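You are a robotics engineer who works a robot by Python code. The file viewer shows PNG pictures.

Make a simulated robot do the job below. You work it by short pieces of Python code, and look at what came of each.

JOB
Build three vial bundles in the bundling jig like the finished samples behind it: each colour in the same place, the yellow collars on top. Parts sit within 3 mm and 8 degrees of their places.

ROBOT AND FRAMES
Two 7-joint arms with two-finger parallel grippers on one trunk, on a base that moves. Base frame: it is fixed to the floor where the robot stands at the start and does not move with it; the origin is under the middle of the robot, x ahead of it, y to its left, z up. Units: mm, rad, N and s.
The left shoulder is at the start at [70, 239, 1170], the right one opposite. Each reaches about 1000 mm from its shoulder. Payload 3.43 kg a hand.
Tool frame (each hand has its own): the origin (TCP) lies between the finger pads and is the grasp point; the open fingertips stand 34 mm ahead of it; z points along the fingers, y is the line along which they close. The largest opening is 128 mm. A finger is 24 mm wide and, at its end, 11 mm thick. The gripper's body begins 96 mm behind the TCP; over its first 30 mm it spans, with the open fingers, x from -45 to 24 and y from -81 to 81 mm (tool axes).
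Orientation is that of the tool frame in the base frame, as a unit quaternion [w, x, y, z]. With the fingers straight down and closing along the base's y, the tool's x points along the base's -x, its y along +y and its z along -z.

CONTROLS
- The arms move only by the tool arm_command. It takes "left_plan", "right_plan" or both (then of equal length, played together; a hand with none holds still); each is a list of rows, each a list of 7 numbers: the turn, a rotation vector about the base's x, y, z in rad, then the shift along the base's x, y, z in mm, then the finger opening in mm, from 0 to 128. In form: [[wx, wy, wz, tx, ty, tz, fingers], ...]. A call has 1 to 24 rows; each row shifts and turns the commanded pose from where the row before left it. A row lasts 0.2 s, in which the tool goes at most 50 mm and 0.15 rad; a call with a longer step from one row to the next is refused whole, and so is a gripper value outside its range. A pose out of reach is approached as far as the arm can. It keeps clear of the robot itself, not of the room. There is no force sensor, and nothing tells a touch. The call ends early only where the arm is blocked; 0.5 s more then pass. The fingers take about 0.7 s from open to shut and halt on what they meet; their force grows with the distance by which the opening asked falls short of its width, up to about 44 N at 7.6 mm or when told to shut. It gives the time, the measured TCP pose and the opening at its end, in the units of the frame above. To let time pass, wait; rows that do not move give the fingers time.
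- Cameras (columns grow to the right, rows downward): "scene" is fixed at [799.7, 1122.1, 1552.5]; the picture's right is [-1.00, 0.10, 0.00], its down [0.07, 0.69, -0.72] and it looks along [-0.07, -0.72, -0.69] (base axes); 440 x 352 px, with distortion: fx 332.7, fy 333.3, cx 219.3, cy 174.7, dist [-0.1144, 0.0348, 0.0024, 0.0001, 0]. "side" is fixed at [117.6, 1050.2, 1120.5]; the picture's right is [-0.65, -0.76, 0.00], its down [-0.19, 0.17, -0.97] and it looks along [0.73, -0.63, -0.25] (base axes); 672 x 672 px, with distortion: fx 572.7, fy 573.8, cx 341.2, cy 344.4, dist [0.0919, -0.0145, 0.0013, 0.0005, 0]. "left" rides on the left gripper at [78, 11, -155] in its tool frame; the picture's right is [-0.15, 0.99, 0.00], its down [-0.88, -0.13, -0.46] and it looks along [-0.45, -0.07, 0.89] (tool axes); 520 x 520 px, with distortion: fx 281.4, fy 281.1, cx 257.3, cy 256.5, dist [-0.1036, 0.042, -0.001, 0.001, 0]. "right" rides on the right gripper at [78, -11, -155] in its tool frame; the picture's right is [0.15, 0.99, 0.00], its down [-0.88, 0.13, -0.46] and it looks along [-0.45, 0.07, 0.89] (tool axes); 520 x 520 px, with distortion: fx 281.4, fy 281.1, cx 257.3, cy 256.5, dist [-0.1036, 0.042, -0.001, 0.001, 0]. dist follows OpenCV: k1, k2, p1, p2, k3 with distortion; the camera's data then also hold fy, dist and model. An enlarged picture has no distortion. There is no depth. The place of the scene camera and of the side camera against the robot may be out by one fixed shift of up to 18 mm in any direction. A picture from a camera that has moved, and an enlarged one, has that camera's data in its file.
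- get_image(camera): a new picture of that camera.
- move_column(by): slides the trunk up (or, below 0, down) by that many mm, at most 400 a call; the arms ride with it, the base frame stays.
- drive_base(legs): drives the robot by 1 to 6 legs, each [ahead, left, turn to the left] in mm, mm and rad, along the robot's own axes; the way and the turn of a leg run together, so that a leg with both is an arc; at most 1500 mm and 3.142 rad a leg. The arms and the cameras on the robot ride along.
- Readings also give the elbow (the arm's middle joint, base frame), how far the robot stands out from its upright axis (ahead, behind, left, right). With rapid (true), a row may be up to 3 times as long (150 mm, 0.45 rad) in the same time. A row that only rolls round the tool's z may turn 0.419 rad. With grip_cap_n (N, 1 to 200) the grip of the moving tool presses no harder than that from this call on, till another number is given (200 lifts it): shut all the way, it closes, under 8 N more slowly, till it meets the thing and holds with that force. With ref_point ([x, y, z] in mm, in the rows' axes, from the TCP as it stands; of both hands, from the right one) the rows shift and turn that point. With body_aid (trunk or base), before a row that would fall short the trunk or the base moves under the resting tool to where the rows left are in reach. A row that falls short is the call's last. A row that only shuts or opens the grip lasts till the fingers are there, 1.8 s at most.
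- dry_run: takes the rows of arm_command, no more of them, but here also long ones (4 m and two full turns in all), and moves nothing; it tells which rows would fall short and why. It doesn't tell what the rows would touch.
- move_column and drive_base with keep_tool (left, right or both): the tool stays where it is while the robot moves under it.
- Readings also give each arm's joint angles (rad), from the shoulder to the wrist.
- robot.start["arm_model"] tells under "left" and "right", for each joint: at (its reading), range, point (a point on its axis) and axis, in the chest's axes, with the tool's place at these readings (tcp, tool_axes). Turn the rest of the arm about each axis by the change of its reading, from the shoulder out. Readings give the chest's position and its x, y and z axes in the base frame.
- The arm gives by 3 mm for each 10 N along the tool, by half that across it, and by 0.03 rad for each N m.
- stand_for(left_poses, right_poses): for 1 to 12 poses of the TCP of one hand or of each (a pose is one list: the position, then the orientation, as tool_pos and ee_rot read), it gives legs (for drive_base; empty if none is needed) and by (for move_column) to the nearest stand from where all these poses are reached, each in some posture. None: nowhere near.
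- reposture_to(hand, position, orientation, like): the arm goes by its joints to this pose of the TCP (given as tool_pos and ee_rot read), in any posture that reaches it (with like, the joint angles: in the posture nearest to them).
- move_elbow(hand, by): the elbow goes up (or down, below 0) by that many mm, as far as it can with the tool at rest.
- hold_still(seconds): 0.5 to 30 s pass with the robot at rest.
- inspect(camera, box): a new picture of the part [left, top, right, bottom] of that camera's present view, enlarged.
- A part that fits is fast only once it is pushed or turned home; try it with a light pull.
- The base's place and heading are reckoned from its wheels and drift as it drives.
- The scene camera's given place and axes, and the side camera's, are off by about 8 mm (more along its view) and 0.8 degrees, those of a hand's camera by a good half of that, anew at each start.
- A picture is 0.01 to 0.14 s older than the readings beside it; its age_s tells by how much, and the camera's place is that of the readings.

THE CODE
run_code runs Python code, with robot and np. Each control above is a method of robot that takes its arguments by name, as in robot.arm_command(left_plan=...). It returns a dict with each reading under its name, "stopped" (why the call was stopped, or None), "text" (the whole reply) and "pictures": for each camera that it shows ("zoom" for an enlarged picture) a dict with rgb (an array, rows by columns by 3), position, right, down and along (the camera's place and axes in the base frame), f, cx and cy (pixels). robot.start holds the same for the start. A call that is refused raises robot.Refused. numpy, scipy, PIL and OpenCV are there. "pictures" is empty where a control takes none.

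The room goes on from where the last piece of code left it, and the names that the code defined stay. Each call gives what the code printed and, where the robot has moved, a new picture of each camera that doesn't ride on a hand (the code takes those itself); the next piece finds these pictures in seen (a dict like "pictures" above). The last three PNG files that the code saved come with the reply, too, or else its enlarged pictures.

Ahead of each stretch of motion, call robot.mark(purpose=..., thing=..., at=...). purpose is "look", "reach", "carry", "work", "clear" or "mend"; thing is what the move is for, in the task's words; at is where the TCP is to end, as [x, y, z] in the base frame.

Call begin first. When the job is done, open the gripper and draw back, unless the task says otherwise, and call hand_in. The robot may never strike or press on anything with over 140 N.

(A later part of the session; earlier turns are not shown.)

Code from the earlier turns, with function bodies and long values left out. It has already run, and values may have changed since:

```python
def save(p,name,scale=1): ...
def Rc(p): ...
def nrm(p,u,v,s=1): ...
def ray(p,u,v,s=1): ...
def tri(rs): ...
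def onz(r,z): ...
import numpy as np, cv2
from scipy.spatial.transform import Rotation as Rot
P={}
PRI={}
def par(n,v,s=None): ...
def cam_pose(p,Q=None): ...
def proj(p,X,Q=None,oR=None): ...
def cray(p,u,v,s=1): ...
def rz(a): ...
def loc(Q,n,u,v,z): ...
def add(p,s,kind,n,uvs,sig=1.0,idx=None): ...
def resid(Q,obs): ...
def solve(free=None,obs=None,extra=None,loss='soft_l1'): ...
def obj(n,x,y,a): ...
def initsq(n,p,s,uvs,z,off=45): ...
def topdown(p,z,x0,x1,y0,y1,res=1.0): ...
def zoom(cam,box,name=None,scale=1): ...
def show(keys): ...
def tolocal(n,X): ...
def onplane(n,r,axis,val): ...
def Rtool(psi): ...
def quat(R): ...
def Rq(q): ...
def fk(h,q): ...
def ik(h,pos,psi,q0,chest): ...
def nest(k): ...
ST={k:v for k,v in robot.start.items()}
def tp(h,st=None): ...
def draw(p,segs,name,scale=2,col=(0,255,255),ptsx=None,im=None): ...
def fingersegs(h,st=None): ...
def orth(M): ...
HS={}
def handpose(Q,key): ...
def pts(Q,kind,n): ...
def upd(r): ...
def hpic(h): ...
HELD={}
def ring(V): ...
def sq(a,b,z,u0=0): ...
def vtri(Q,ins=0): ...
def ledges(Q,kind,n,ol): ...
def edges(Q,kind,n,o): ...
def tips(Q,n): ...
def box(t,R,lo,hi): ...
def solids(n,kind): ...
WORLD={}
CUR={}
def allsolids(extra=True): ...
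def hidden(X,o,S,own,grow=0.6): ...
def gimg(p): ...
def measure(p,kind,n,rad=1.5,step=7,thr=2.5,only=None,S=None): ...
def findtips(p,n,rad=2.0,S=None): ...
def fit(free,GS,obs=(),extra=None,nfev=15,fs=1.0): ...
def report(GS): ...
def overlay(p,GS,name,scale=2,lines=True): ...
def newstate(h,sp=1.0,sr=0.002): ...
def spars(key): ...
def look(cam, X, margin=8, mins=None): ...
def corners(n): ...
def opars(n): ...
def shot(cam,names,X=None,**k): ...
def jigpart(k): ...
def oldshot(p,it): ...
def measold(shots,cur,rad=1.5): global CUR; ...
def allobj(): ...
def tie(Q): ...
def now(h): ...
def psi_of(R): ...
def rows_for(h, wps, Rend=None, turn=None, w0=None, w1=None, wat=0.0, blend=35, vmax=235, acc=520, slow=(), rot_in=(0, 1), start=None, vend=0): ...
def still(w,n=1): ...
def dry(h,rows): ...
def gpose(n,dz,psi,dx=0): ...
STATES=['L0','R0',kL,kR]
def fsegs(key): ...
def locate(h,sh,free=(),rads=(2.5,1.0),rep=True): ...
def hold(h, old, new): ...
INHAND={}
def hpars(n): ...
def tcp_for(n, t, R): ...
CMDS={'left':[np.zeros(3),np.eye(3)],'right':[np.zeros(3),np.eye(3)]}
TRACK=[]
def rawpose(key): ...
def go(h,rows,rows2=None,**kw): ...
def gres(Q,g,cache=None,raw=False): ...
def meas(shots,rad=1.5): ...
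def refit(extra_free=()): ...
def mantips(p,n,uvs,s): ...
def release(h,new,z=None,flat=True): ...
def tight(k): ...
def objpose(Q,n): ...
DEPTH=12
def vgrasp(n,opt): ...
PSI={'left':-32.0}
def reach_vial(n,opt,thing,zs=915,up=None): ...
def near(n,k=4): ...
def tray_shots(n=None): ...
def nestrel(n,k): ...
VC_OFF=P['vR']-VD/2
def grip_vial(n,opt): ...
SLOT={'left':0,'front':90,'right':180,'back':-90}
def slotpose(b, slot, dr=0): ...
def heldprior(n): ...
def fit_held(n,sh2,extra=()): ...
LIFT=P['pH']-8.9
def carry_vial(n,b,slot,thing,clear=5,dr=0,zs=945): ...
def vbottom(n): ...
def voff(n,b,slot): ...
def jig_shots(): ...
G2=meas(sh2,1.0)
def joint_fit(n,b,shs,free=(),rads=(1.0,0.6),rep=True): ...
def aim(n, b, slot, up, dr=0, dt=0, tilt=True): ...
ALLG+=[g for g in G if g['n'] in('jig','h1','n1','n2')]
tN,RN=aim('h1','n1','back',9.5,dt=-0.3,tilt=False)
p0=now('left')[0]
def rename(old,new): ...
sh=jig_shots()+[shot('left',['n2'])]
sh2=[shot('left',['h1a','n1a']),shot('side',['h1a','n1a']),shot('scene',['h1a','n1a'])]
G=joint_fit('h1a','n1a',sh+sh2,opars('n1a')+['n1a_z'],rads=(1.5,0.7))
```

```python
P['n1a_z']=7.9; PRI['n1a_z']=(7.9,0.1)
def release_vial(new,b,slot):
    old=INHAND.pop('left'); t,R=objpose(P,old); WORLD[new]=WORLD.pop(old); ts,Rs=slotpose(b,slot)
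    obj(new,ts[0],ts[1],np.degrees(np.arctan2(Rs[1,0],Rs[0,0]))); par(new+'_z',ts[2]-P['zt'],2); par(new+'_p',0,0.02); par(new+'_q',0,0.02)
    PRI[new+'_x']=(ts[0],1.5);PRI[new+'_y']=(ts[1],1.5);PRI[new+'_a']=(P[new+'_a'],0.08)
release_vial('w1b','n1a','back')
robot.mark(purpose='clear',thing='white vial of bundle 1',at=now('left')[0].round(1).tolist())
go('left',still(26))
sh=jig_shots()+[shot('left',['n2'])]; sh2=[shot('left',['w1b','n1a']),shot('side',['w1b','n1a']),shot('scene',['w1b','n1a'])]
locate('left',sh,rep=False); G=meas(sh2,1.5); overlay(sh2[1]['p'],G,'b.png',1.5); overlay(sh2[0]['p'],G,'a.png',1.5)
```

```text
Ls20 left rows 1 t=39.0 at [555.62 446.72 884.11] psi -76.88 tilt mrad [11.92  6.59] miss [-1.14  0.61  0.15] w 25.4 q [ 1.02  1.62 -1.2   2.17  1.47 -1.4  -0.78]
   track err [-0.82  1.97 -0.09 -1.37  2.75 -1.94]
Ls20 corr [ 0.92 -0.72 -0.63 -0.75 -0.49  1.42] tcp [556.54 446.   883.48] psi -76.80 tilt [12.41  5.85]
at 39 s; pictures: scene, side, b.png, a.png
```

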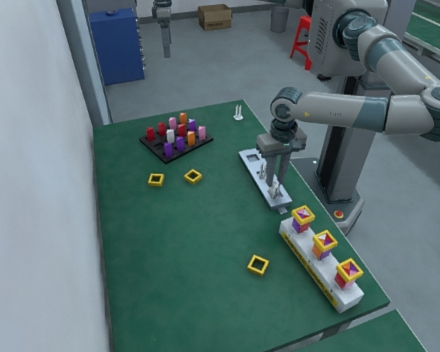

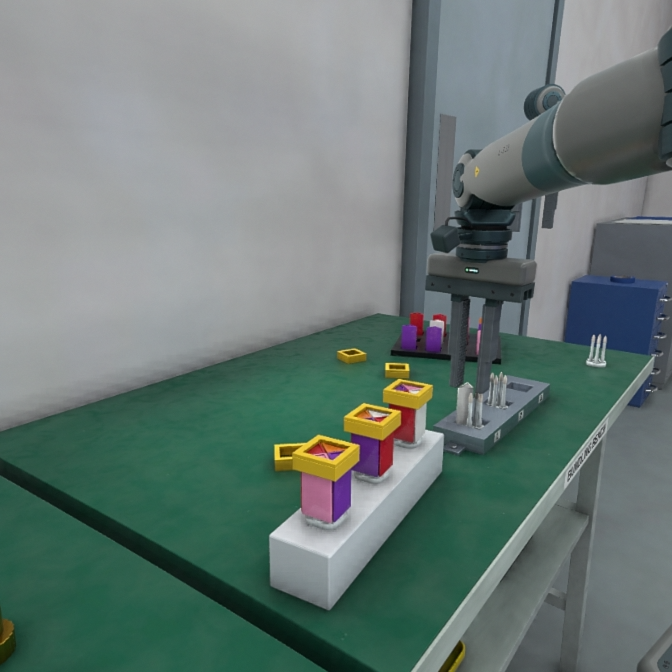

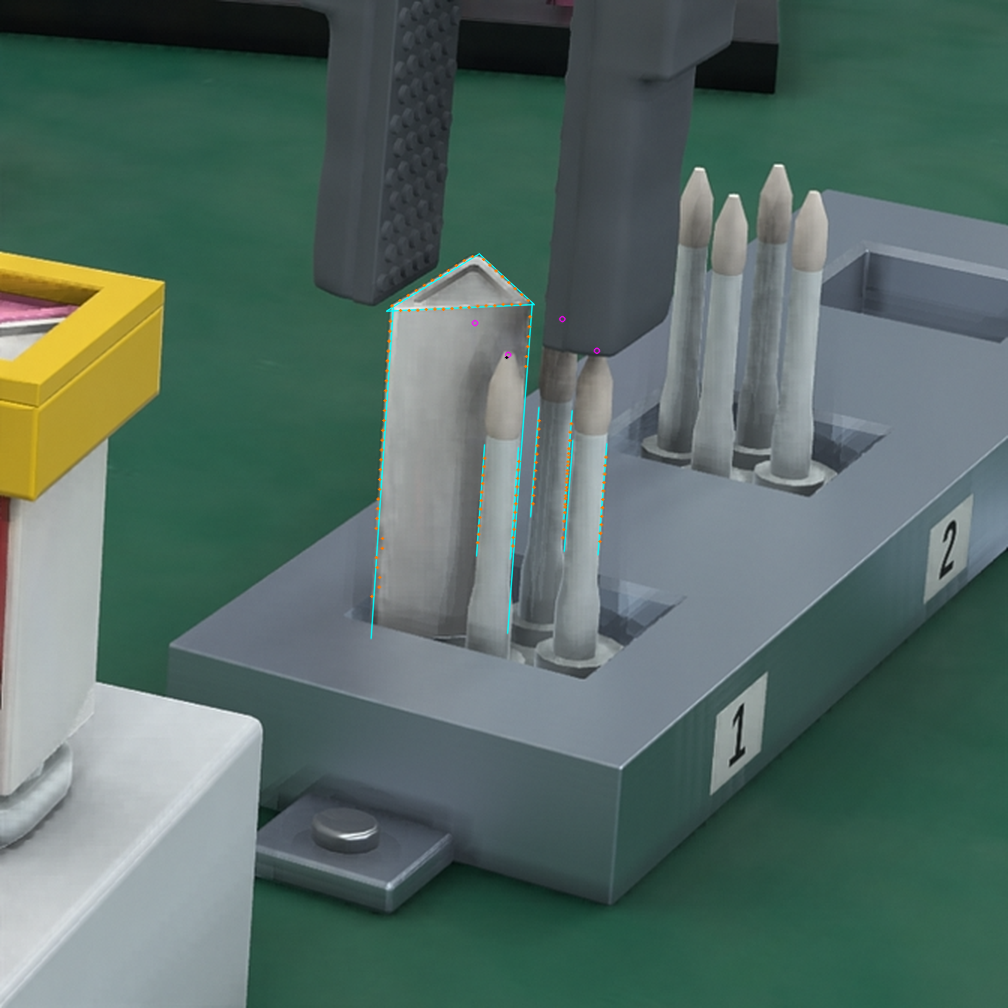

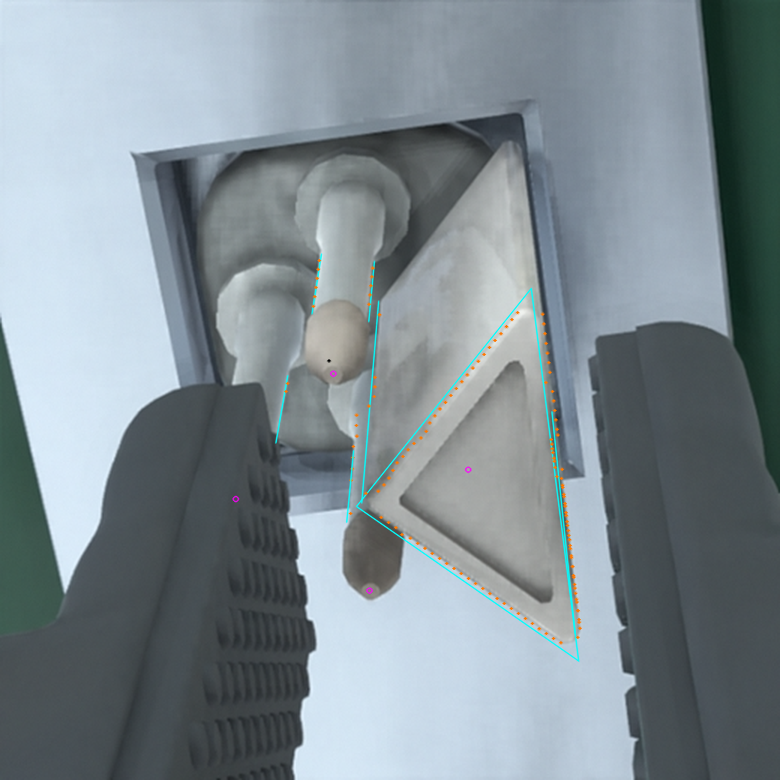

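```python
G=joint_fit(None,'n1a',sh+sh2,hpars('w1b')+opars('n1a'),rads=(1.0,0.6),rep=False); voff('w1b','n1a','back'); print(nestrel('n1a',1))
# commanded chain, rebuilt from the rows
CH_={}
for hh,k,t,e,last in TRACK:
    CH_[k]=t-e[:3]
for hh,k,t,e,last in TRACK:
    tt,R=handpose(P,k); tr,Rr=rawpose(k); used=any(abs(P[a])>0 for a in spars(k))
    print(k,'true-cmd',tt-CH_[k] if used else None,'raw-cmd',tr-CH_[k],'psi %.0f'%psi_of(R),'roterr',e[3:],'read-raw',HS[k]['read'][0]-tr)
```

```text
Ls20 corr [ 0.82 -0.75 -0.51 -0.16 -1.7   1.58] tcp [556.43 445.96 883.59] tilt [13.61  6.45]
w1b vs n1a back: bottom (radial,tang,up) [ 0.24 -0.05 -0.01] top [ 0.5   0.   -0.01] yaw -0.41
(array([-0.03, -0.04,  7.9 ]), np.float64(0.02))
Ls6 true-cmd [-1.02  2.36  1.32] raw-cmd [0.29 2.1  0.59] psi -32 roterr [-0.88 -4.83 -2.47] read-raw [-1.34  1.37 -0.08]
Ls7 true-cmd [0.15 2.05 1.32] raw-cmd [-0.47  1.68  1.39] psi -32 roterr [-1.17 -2.14 -4.08] read-raw [-0.6   1.58 -2.17]
Ls8 true-cmd [1.71 1.27 1.02] raw-cmd [1.2  0.82 1.07] psi -32 roterr [-2.12 -0.98 -3.56] read-raw [-0.65  1.6  -2.15]
Ls9 true-cmd None raw-cmd [ 1.34  1.21 -0.15] psi -32 roterr [-2.51 -0.31 -2.74] read-raw [ 0.81  2.11 -0.43]
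Ls10 true-cmd [-0.18  0.58 -0.24] raw-cmd [-0.14  0.58 -1.19] psi -63 roterr [-9.22 -0.61 -0.67] read-raw [-0.95  1.14 -0.89]
Ls11 true-cmd [ 0.73  1.19 -0.02] raw-cmd [0.32 1.64 0.25] psi -63 roterr [-6.35 -1.56  1.16] read-raw [ 1.01  1.55 -2.53]
Ls12 true-cmd [0.29 1.58 0.25] raw-cmd [1.15 1.87 0.23] psi -32 roterr [-2.8  -2.66 -5.66] read-raw [-0.41  0.25 -2.36]
Ls13 true-cmd [1.14 1.63 0.09] raw-cmd [0.58 1.76 0.44] psi -32 roterr [-3.84  0.22 -3.25] read-raw [-0.55  0.83 -3.14]
Ls14 true-cmd None raw-cmd [0.22 1.71 0.03] psi -32 roterr [-4.8   1.29 -3.3 ] read-raw [-0.59  0.88 -3.12]
Ls15 true-cmd [ 0.38  1.94 -0.47] raw-cmd [ 0.06  2.02 -0.28] psi 35 roterr [ 1.67 -4.2  -3.58] read-raw [ 0.22 -0.25 -2.13]
Ls16 true-cmd [ 1.25  1.45 -0.68] raw-cmd [ 0.45  1.7  -0.71] psi 35 roterr [6.36 1.7  1.88] read-raw [ 0.09  0.42 -1.48]
Ls17 true-cmd [0.91 3.05 0.36] raw-cmd [-0.27  3.52  1.2 ] psi -77 roterr [-5.35  3.48  2.72] read-raw [ 1.49  1.03 -2.75]
Ls18 true-cmd [ 0.95  1.88 -0.37] raw-cmd [0.9  1.36 0.4 ] psi -77 roterr [-5.9   1.44  0.05] read-raw [-0.92  1.78 -2.08]
Ls19 true-cmd [ 0.31  1.36 -0.25] raw-cmd [-0.43  2.61 -0.33] psi -77 roterr [-7.02  0.7  -0.98] read-raw [ 1.59  0.15 -1.57]
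Ls20 true-cmd [-0.01  1.22 -0.61] raw-cmd [-0.82  1.97 -0.09] psi -77 roterr [-1.37  2.75 -1.94] read-raw [ 1.68  0.48 -2.01]
at 39 s; pictures: none, as the robot has not moved
```

```python
ALLG+=[g for g in G if g['n'] in('jig','n2')]; STATES.append(CUR['left'])
CMDH={}
def logcmd():
    for h in CMDS: CMDH.setdefault(CUR[h],(CMDS[h][0].copy(),CMDS[h][1].copy()))
for hh,k,t,e,last in TRACK:
    CMDH[k]=(CH_[k],Rot.from_rotvec(-e[3:]/1e3).as_matrix()@rawpose(k)[1])
_go2=go
def go(h,rows,rows2=None,**kw):
    r=_go2(h,rows,rows2,**kw); logcmd(); return r
SKIP={'Ls7','Ls8'}
def bias(h,R,pos):
    A=[];E=[];Wt=[]
    for k,(c,Rcm) in CMDH.items():
        if HS[k]['hand']!=h or k in SKIP or not any(abs(P[a])>0 for a in spars(k)): continue
        t,Rt=handpose(P,k); A.append(np.c_[np.eye(3),Rt]); E.append(np.r_[t-c,Rot.from_matrix(Rt@Rcm.T).as_rotvec()])
        Wt.append(0.35+np.exp(-np.sum((t-pos)[:2]**2)/2/120**2)*(0.6+np.exp(-(np.linalg.norm(Rt-R))**2)))
    E=np.array(E); Wt=np.array(Wt); A=np.concatenate([a*w for a,w in zip(A,Wt)]); out=[]
    for sl in (slice(0,3),slice(3,6)):
        y=(E[:,sl]*Wt[:,None]).ravel(); x=np.linalg.solve(A.T@A+np.diag([1e-3]*3+[2]*3),A.T@y); out.append(np.c_[np.eye(3),R]@x)
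    return out
def est(h,tgt,Rt,k=0.7):
    # present pose as the planner should take it, so that the move lands on the target
    b,br=bias(h,Rt,tgt); t,R=now(h); c,Rcm=CMDS[h]
    e=Rot.from_matrix(R@Rcm.T).as_rotvec()
    return k*(c+b)+(1-k)*t, Rot.from_rotvec(k*br+(1-k)*e).as_matrix()@Rcm
def plan(h,wps,Rend,k=0.7,**kw):
    p0,R0=est(h,np.array(wps[-1]),Rend,k); return rows_for(h,wps,Rend,start=(p0,R0),**kw)
def reach_vial(n,opt,thing,zs=915,pre=(),test=False):
    t,Rg,psi=vgrasp(n,opt); p0=est('left',t,Rg,1.0)[0]
    zs=max(zs,p0[2]+15); a=np.array([p0[0],p0[1],zs+10]); b=np.array([t[0],t[1],zs+10]); cur=PSI['left']
    rows=plan('left',[a,b,t+[0,0,22]],Rg,k=1.0,turn=psi-cur,w1=32,wat=25,rot_in=(max(10,zs-p0[2]-20),25),blend=[28,28],slow=[(-15,0,70)])
    if test: return dry('left',rows)
    robot.mark(purpose='reach',thing=thing,at=t.round(1).tolist())
    go('left',list(pre)+rows); PSI['left']=psi
def check_vial(n):
    sh=tray_shots(n)+[shot('left',[c]) for c in ('cA','cB') if c in WORLD and inview(c)]
    tight(CUR['left']); G=locate('left',sh,rep=False); report([g for g in G if g['n']==n]); overlay(sh[0]['p'],G,'a.png',1.2); print('target',vgrasp(n,'A')[0]); return G
def inview(n):
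    m=proj(HS[CUR['left']]['pic'],corners(n)).mean(0); return 10<m[0]<510 and 10<m[1]<320
reach_vial('v23','B','red vial for bundle 1',test=True)
reach_vial('v23','B','red vial for bundle 1')
G=check_vial('v23')
```

```text
15 rows: every row is in reach
Ls21 left rows 15 t=43.3 at [949.55 109.5  885.19] psi -145.44 tilt mrad [ 3.02 -7.46] miss [-1.06  1.12  2.01] w 31.6 q [ 1.39  0.33 -1.29  0.96  1.3  -1.64 -1.95]
   track err [-1.07  2.33  1.4  -5.31 -0.18 -2.14]
Ls21 corr [-0.11 -0.55 -0.52 -0.17  1.07 -1.11] tcp [949.44 108.95 884.66] psi -145.50 tilt [ 1.94 -7.64]
left Ls21 vial v23 113 med|r| 0.14  p90 0.63 mm
target [951.13 108.99 861.48]
at 43 s; pictures: scene, side, a.png
```

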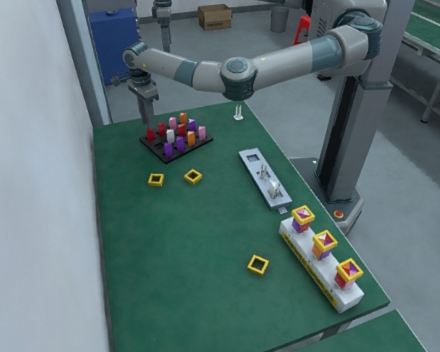

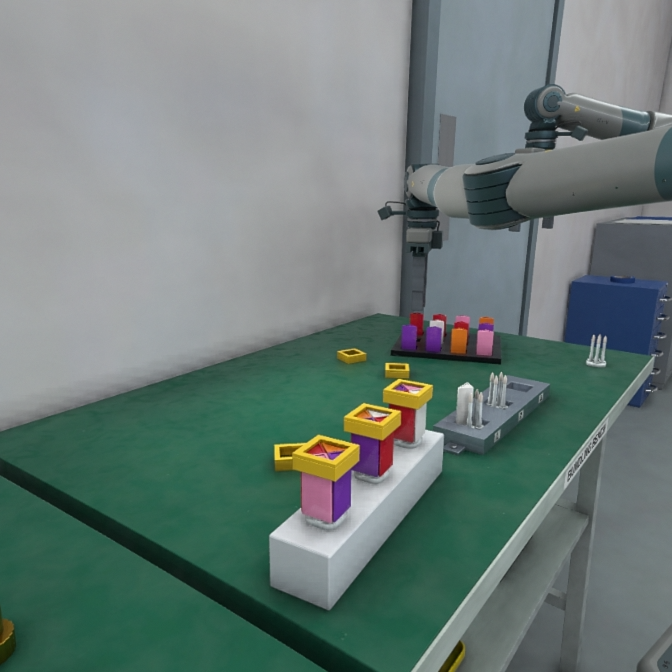

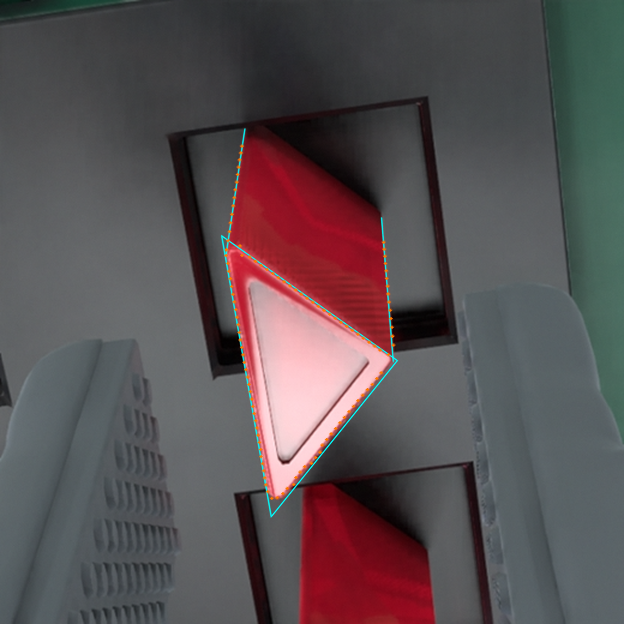

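```python
ALLG+=G; STATES.append(CUR['left'])
def grip_vial(n,opt,new):
    t,Rg,psi=vgrasp(n,opt); p0=est('left',t,Rg,0.6)[0]
    go('left',plan('left',[[t[0],t[1],p0[2]-7],t],Rg,k=0.6,w1=26,vmax=60,blend=5,rot_in=(0,12))+still(0),grip_cap_n=20)
    assert 14.5<ST['left_gripper_width']<17, 'odd grip'
    sh=tray_shots()+[shot('left',[c]) for c in ('cA','cB') if c in WORLD and inview(c)]
    for s in sh: s['it']=[i for i in s['it'] if i[1]!=n]
    tight(CUR['left']); G=locate('left',sh,rep=False); ALLG.extend(G); STATES.append(CUR['left'])
    hold('left',n,new); heldprior(new); PRI[new+'_q']=(0.008,0.008); P[new+'_q']=0.008
    sh2=[shot('left',[new]),shot('side',[new])]; G2=fit_held(new,sh2); return sh2,G2
def carry_vial(n,b,slot,thing,up=57.5,dr=2.0,zs=946):
    t,R=slotpose(b,slot,dr); tN,RN=tcp_for(n,t+[0,0,up],R); psi=psi_of(RN); cur=PSI['left']
    psi+=360*round((-30-psi)/360); H=tN; p0=est('left',H,RN,1.0)[0]
    robot.mark(purpose='carry',thing=thing,at=(tN+[0,0,14-up]).round(1).tolist())
    go('left',plan('left',[[p0[0],p0[1],zs],[H[0],H[1],zs],H],RN,k=1.0,turn=psi-cur,rot_in=(62,14),blend=[22,14],slow=[(0,12,70),(-12,0,45)])); PSI['left']=psi
def nest_look(n,b,slot,others=(),freeb=True,pics=True):
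    sh=jig_shots(); tight(CUR['left']); locate('left',sh,rep=False)
    names=[x for x in (n,b) if x]+list(others); sh2=[shot(c,names) for c in ('left','side','scene')]
    fr=(opars(b) if freeb else [])+sum([hpars(o) for o in others],[])
    if freeb:
        for a,s in zip(opars(b),(0.5,0.5,0.02)): PRI[a]=(P[a],s)
    G=joint_fit(n,b,sh+sh2,fr,rads=(1.2,0.6),rep=False); ALLG.extend([g for g in G if g['n']=='jig']); STATES.append(CUR['left'])
    if n: report([g for g in G if g['n']==n]); voff(n,b,slot)
    for o in others: voff(o,b,SL[o])
    print('base',nestrel(b,int(b[1])))
    if pics: overlay(sh2[0]['p'],G,'a.png',1.5); overlay(sh2[1]['p'],G,'b.png',1.3)
    return sh2,G
SL={'w1b':'back'}
grip_vial('v23','B','h2')
carry_vial('h2','n1a','right','red vial for bundle 1')
sh2,G=nest_look('h2','n1a','right',['w1b'])
```

```text
Ls22 left rows 4 t=45.4 at [952.87 110.11 860.66] psi -145.48 tilt mrad [-2.52 -1.24] miss [ 1.93  1.12 -1.11] w 15.5 q [ 1.37  0.31 -1.32  0.91  1.3  -1.6  -1.97]
   track err [ 0.76  2.91 -0.24 -6.32  3.67 -4.09]
Ls22 corr [-1.04  0.35  0.82 -0.34 -0.18  1.07] tcp [951.83 110.46 861.48] psi -145.41 tilt [-2.34 -1.59]
{'h2_x': 1.35, 'h2_y': -0.37, 'h2_z': -22.0, 'h2_a': -89.99, 'h2_p': -0.0, 'h2_q': 0.0}
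h2 [  1.05  -1.45 -21.85 -90.62  -5.1   19.45]
Ls23 left rows 24 t=51.5 at [551.86 439.22 931.03] psi 13.39 tilt mrad [ 14.98 -17.26] miss [ 2.49  2.56 -1.21] w 15.4 q [ 1.04  1.64 -1.09  2.2   1.58 -1.49  0.8 ]
   track err [ 2.21  5.82 -0.63  2.39 -4.9  -5.16]
Ls23 corr [-0.99 -1.09 -0.3  -1.4   0.17 -0.16] tcp [550.87 438.12 930.73] psi 13.38 tilt [ 14.81 -18.67]
Ls23 corr [-1.1  -1.13 -0.28 -1.13 -0.52 -0.04] tcp [550.76 438.08 930.75] tilt [ 15.5  -18.39]
h2 [  0.95  -1.33 -21.44 -90.43  -2.29  23.04] sd [0.08 0.04 0.14 0.17 1.59 1.38]
left Ls23 vial h2 80 med|r| 0.05  p90 0.21 mm
side  vial h2 81 med|r| 0.04  p90 0.10 mm
scene  vial h2 32 med|r| 0.25  p90 0.47 mm
h2 vs n1a right: bottom (radial,tang,up) [-0.82  1.83 56.87] top [-0.74  1.36 56.87] yaw 0.13
w1b vs n1a back: bottom (radial,tang,up) [0.27 0.   0.05] top [ 0.49 -0.05  0.05] yaw -0.06
base (array([-0.04, -0.05,  7.9 ]), np.float64(-0.11))
at 51 s; pictures: scene, side, a.png, b.png
```

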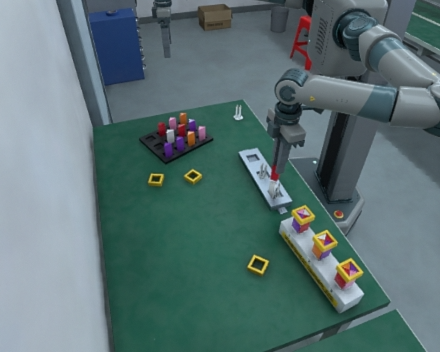

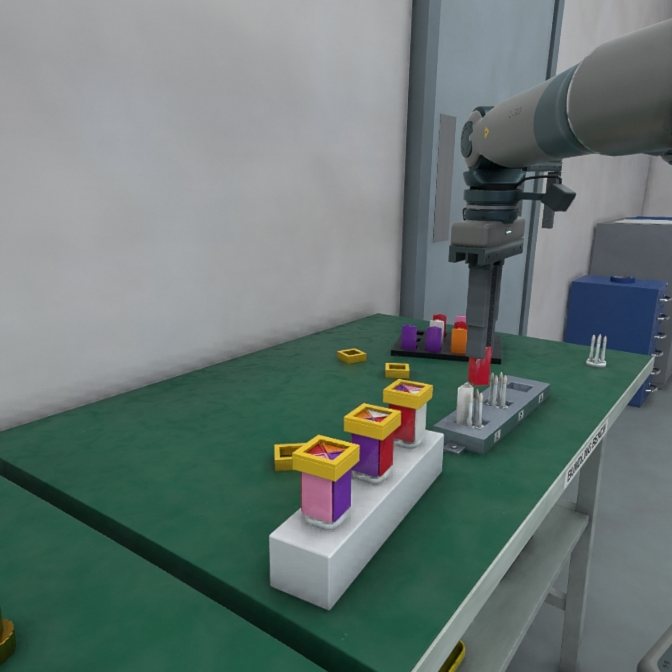

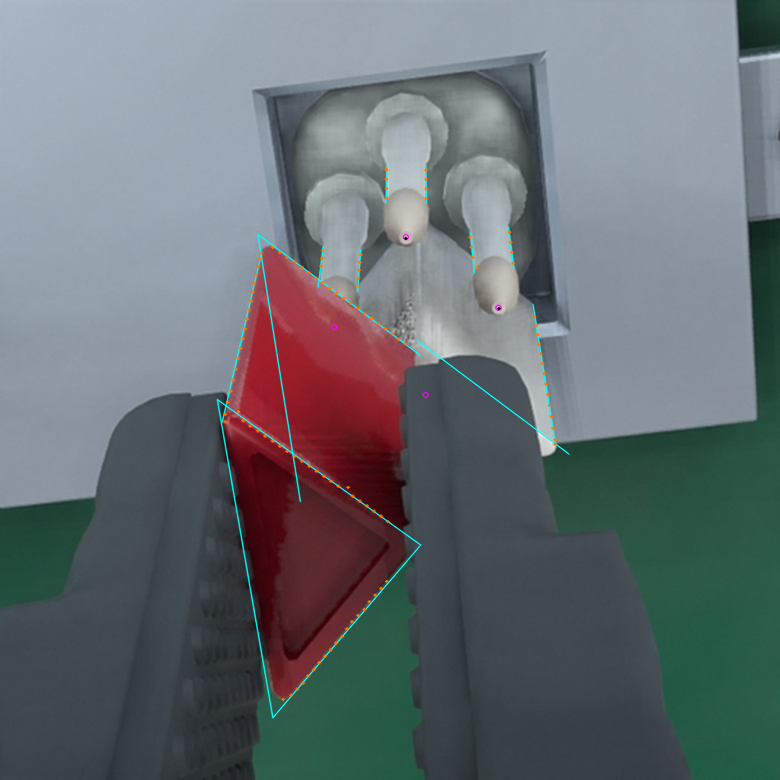

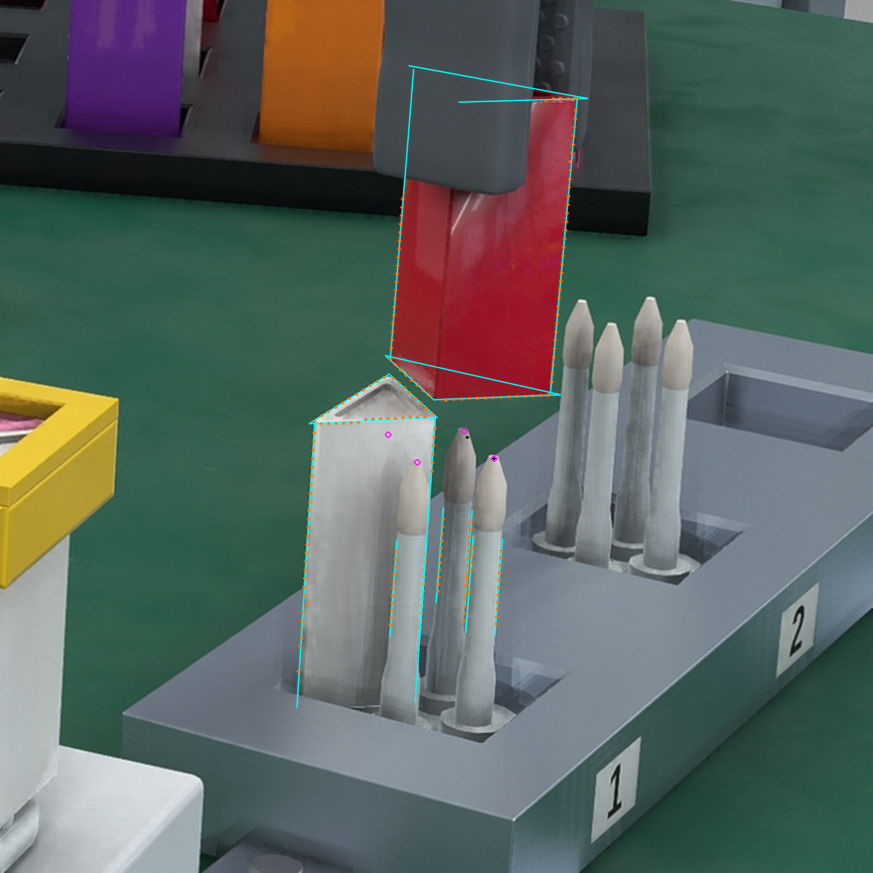

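```python
SKIP|={'Ls17','Ls23'}
def step_to(n,b,slot,path,k=0.5,vmax=20,slow=(),blend=2.5,hold_rows=1):
    W=[aim(n,b,slot,*a) for a in path]
    go('left',plan('left',[w[0] for w in W],W[-1][1],k=k,vmax=vmax,blend=blend,slow=slow,rot_in=(0,max(0,abs(path[0][0]-path[-1][0]))))+still(0,hold_rows))
step_to('h2','n1a','right',[(55.3,1.6,-0.5),(51,1.2,-0.4)],k=0.5)
sh2,G=nest_look('h2','n1a','right',['w1b'])
```

```text
Ls24 left rows 3 t=52.2 at [550.37 436.2  927.05] psi 13.51 tilt mrad [  3.99 -17.06] miss [ 0.33 -1.12  2.67] w 15.4 q [ 1.03  1.64 -1.09  2.2   1.57 -1.49  0.81]
   track err [ 1.44  3.56  1.77  4.71 -0.01  0.42]
Ls24 corr [-0.22 -0.18 -0.49 -1.27 -0.08 -2.23] tcp [550.14 436.01 926.56] psi 13.39 tilt [  4.03 -18.34]
Ls24 corr [-0.33 -0.24 -0.46 -0.85 -0.86 -2.12] tcp [550.03 435.95 926.59] tilt [  4.82 -17.92]
h2 [  0.99  -1.35 -21.55 -90.32  -2.75  23.15] sd [0.07 0.04 0.14 0.18 1.57 1.43]
left Ls24 vial h2 83 med|r| 0.06  p90 0.19 mm
side  vial h2 73 med|r| 0.04  p90 0.10 mm
scene  vial h2 23 med|r| 0.21  p90 0.29 mm
h2 vs n1a right: bottom (radial,tang,up) [ 0.87 -0.11 52.58] top [ 1.12  0.01 52.58] yaw 0.23
w1b vs n1a back: bottom (radial,tang,up) [0.37 0.01 0.04] top [ 0.46 -0.03  0.04] yaw -0.03
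base (array([-0.06, -0.03,  7.9 ]), np.float64(-0.11))
at 52 s; pictures: scene, side, a.png, b.png
```

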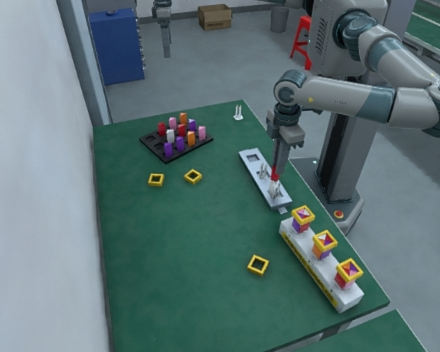

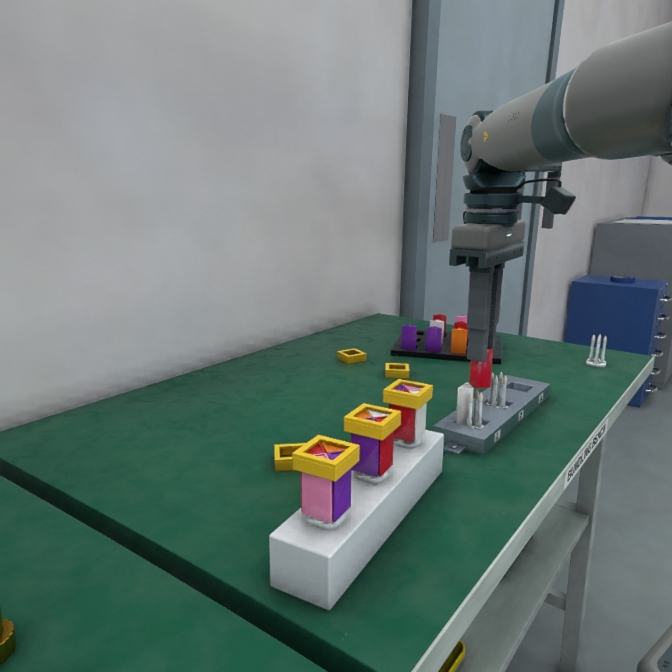

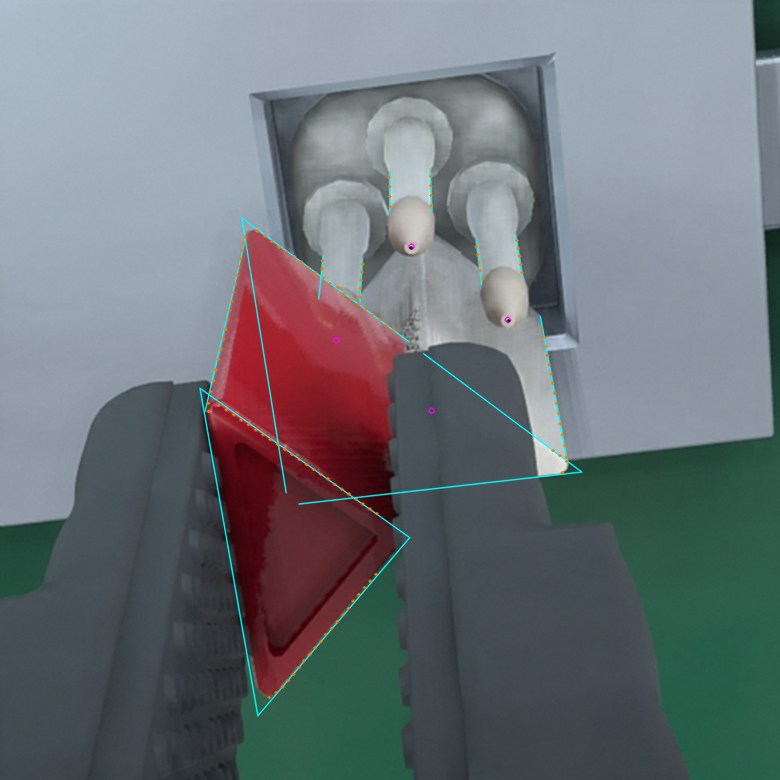

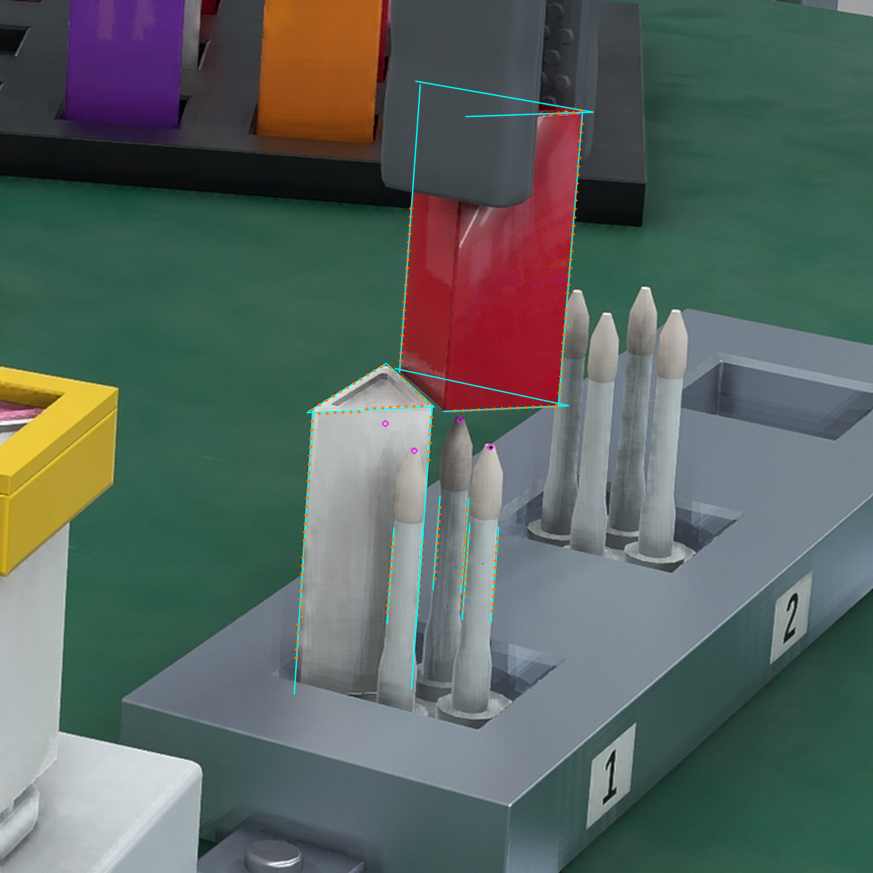

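```python
step_to('h2','n1a','right',[(47,0.3,0),(13.8,0.2,0)],k=0.3,vmax=45,slow=[(0,9,18)])
sh2,G=nest_look('h2','n1a','right',['w1b'])
```

```text
Ls25 left rows 8 t=53.9 at [548.19 437.83 886.36] psi 13.39 tilt mrad [  9.25 -18.37] miss [-1.66  0.7  -1.67] w 15.4 q [ 0.97  1.63 -1.15  2.2   1.5  -1.38  0.81]
   track err [-0.56  4.02 -0.37  6.76 -2.31  2.13]
Ls25 corr [ 0.95 -0.73  0.39 -1.84 -0.25 -0.3 ] tcp [549.14 437.1  886.75] psi 13.37 tilt [  9.49 -20.22]
Ls25 corr [ 0.9  -0.79  0.43 -1.37 -0.7  -0.15] tcp [549.08 437.04 886.79] tilt [  9.95 -19.75]
h2 [  1.1   -1.33 -21.84 -90.36  -4.03  22.2 ] sd [0.07 0.04 0.13 0.22 1.84 1.63]
left Ls25 vial h2 86 med|r| 0.08  p90 0.21 mm
side  vial h2 47 med|r| 0.06  p90 0.21 mm
scene  vial h2 10 med|r| 0.40  p90 0.50 mm
h2 vs n1a right: bottom (radial,tang,up) [-0.18 -0.46 12.51] top [-0.14 -0.52 12.51] yaw 0.10
w1b vs n1a back: bottom (radial,tang,up) [ 0.42 -0.02 -0.09] top [ 0.39  0.05 -0.09] yaw -0.23
base (array([-0.1 , -0.08,  7.9 ]), np.float64(-0.03))
at 54 s; pictures: scene, side, a.png, b.png
```

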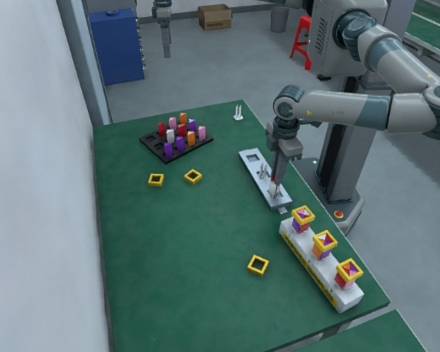

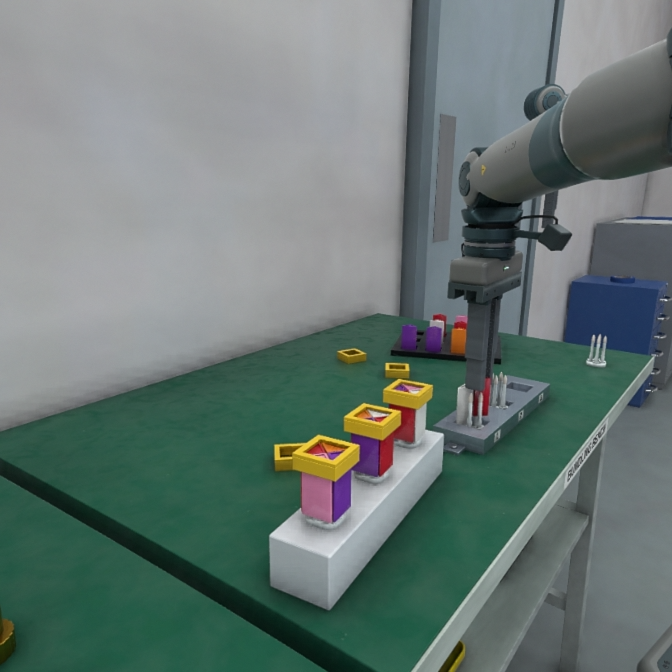

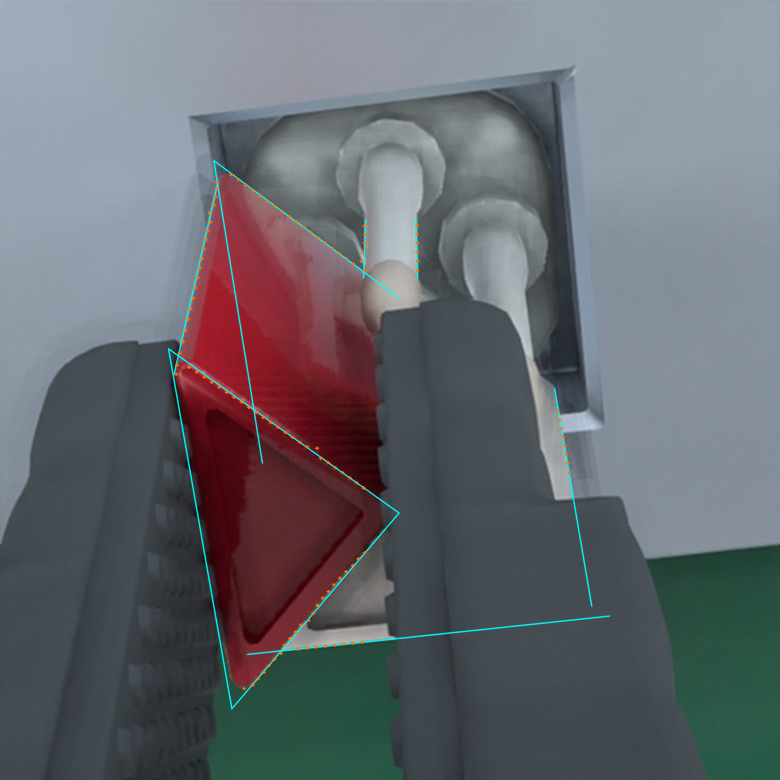

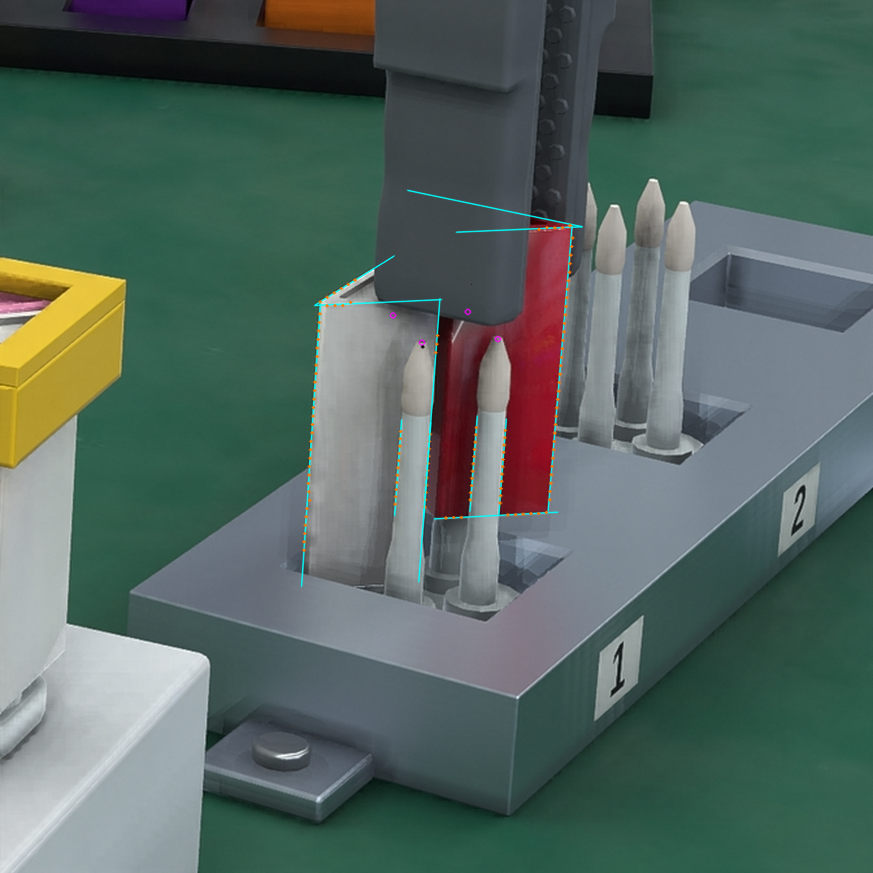

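```python
def let_go(new,b,slot,thing,others,rise=0.0):
    release_vial(new,b,slot); SL[new]=slot
    robot.mark(purpose='clear',thing=thing,at=(now('left')[0]+[0,0,rise]).round(1).tolist())
    go('left',[[0,0,0,0,0,rise,23]]+(still(23,1) if rise else []))
    return nest_look(None,b,slot,list(others)+[new])
sh2,G=let_go('w1r','n1a','right','red vial of bundle 1',['w1b'],rise=1.0)
```

```text
Ls26 left rows 2 t=54.4 at [548.13 437.81 886.73] psi 13.38 tilt mrad [  8.85 -18.41] miss [-0.96  0.77 -1.06] w 22.6 q [ 0.97  1.63 -1.15  2.2   1.5  -1.39  0.81]
   track err [-0.62  4.   -1.    6.73 -1.91  2.01]
Ls26 corr [ 0.92 -0.81  0.27 -1.3  -0.52 -0.04] tcp [549.04 437.   887.  ] psi 13.38 tilt [  9.37 -19.72]
Ls26 corr [ 0.92 -0.85  0.36 -0.91 -0.37  0.  ] tcp [549.04 436.97 887.09] tilt [  9.22 -19.32]
w1b vs n1a back: bottom (radial,tang,up) [-0.18  1.34  0.02] top [0.09 0.53 0.02] yaw -0.78
w1r vs n1a right: bottom (radial,tang,up) [ 1.48  0.41 -0.21] top [-0.45  0.37 -0.25] yaw -0.83
base (array([ 0.26, -0.48,  7.9 ]), np.float64(0.47))
at 54 s; pictures: scene, side, a.png, b.png
```

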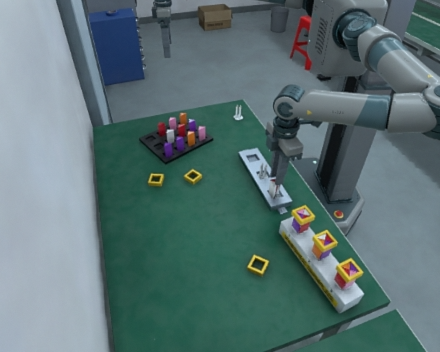

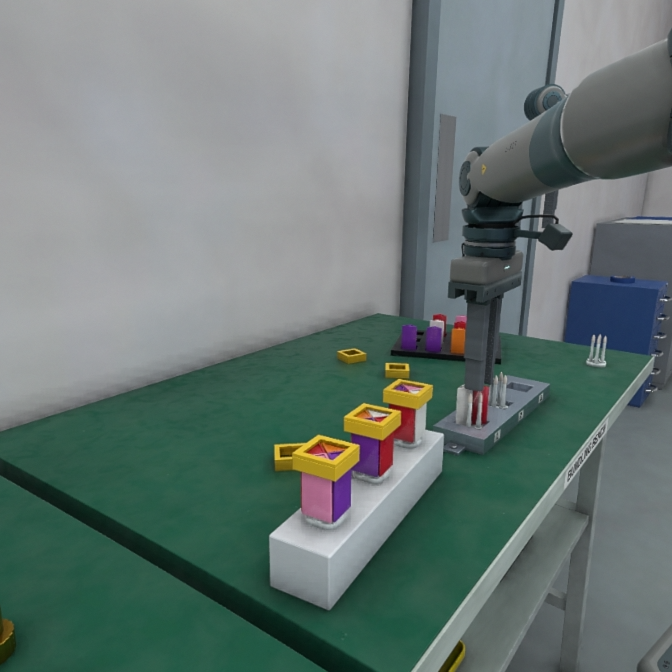

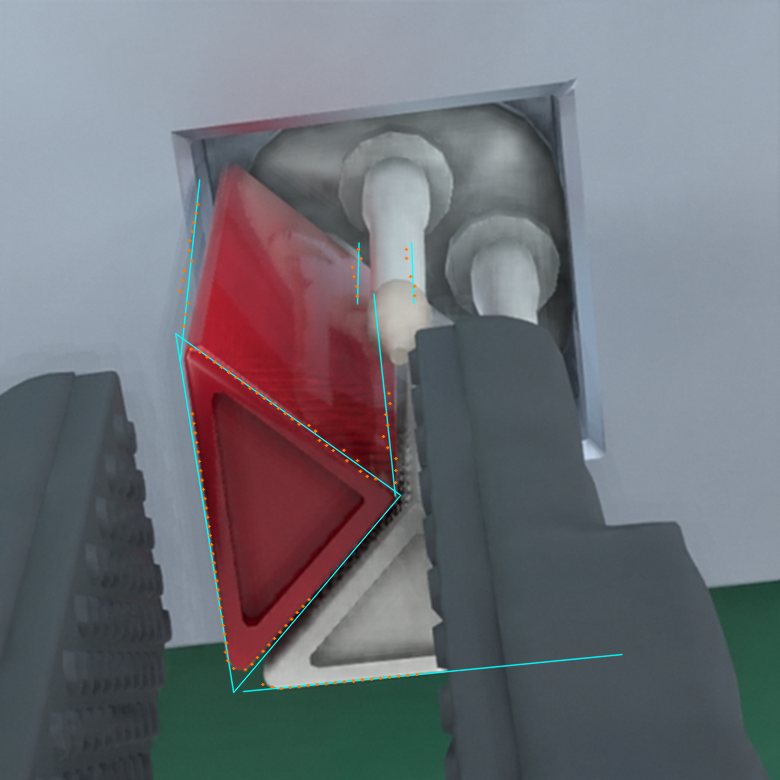

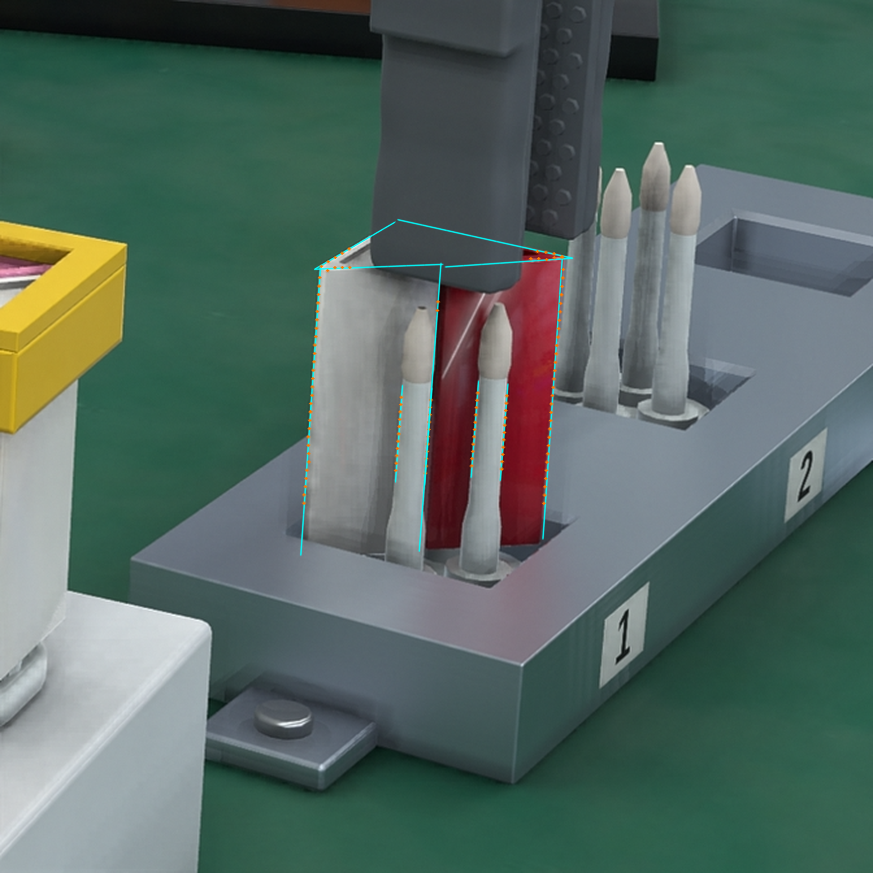

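```python
def remeasure(b,vials,rads=(2.5,1.5,0.7),pic='b.png'):
    sh2=[shot(c,[b]+list(vials)) for c in ('side','scene')]
    for a,s in zip(opars(b),(1.5,1.5,0.03)): PRI[a]=(P[a],s)
    def tieb(Q):
        r=[]
        for v in vials:
            keep={a:P[a] for a in opars(b)}; P.update({a:Q[a] for a in opars(b)}); t,R=slotpose(b,SL[v]); P.update(keep)
            tv,Rv=objpose(Q,v); r+=list((tv-t)[:2]/0.8)+list((tv+Rv@[0,0,-P['vH']]-t)[:2]/0.4)
        return np.array(r) if r else np.zeros(0)
    for v in vials:
        t,R=slotpose(b,SL[v]); P.update({v+'_x':t[0],v+'_y':t[1],v+'_p':0,v+'_q':0}); PRI[v+'_x']=(t[0],3); PRI[v+'_y']=(t[1],3)
    for rad in rads: G=meas(sh2,rad); fit(opars(b)+sum([hpars(v) for v in vials],[]),G,extra=tieb)
    for v in vials: voff(v,b,SL[v])
    print('base',nestrel(b,int(b[1])))
    if pic: overlay(sh2[0]['p'],G,pic,1.3)
    return sh2,G
reach_vial('v03','A','purple vial for bundle 1')
G=check_vial('v03'); ALLG+=G; STATES.append(CUR['left'])
sh2,G=remeasure('n1a',['w1b','w1r']); overlay(sh2[1]['p'],G,'c.png',2)
```

```text
Ls27 left rows 13 t=57.9 at [883.11 208.33 884.07] psi 34.76 tilt mrad [ 2.67 -1.66] miss [ 0.37 -0.71  0.91] w 31.5 q [ 1.29  0.61 -1.19  1.33  1.29 -1.72  1.26]
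   track err [ 0.67  2.45  0.27  1.56 -2.12 -2.94]
Ls27 corr [1.32 0.02 0.36 0.42 2.29 0.46] tcp [884.43 208.35 884.43] psi 34.78 tilt [ 0.38 -1.24]
left Ls27 vial v03 118 med|r| 0.09  p90 0.43 mm
target [883.17 207.71 861.48]
w1b vs n1a back: bottom (radial,tang,up) [ 0.22  0.17 -0.04] top [ 0.23  0.36 -0.04] yaw -0.69
w1r vs n1a right: bottom (radial,tang,up) [-0.14  0.2  -0.27] top [ 0.36  0.28 -0.27] yaw -0.77
base (array([ 1.13, -0.16,  7.9 ]), np.float64(0.49))
at 58 s; pictures: scene, side, a.png, b.png, c.png
```

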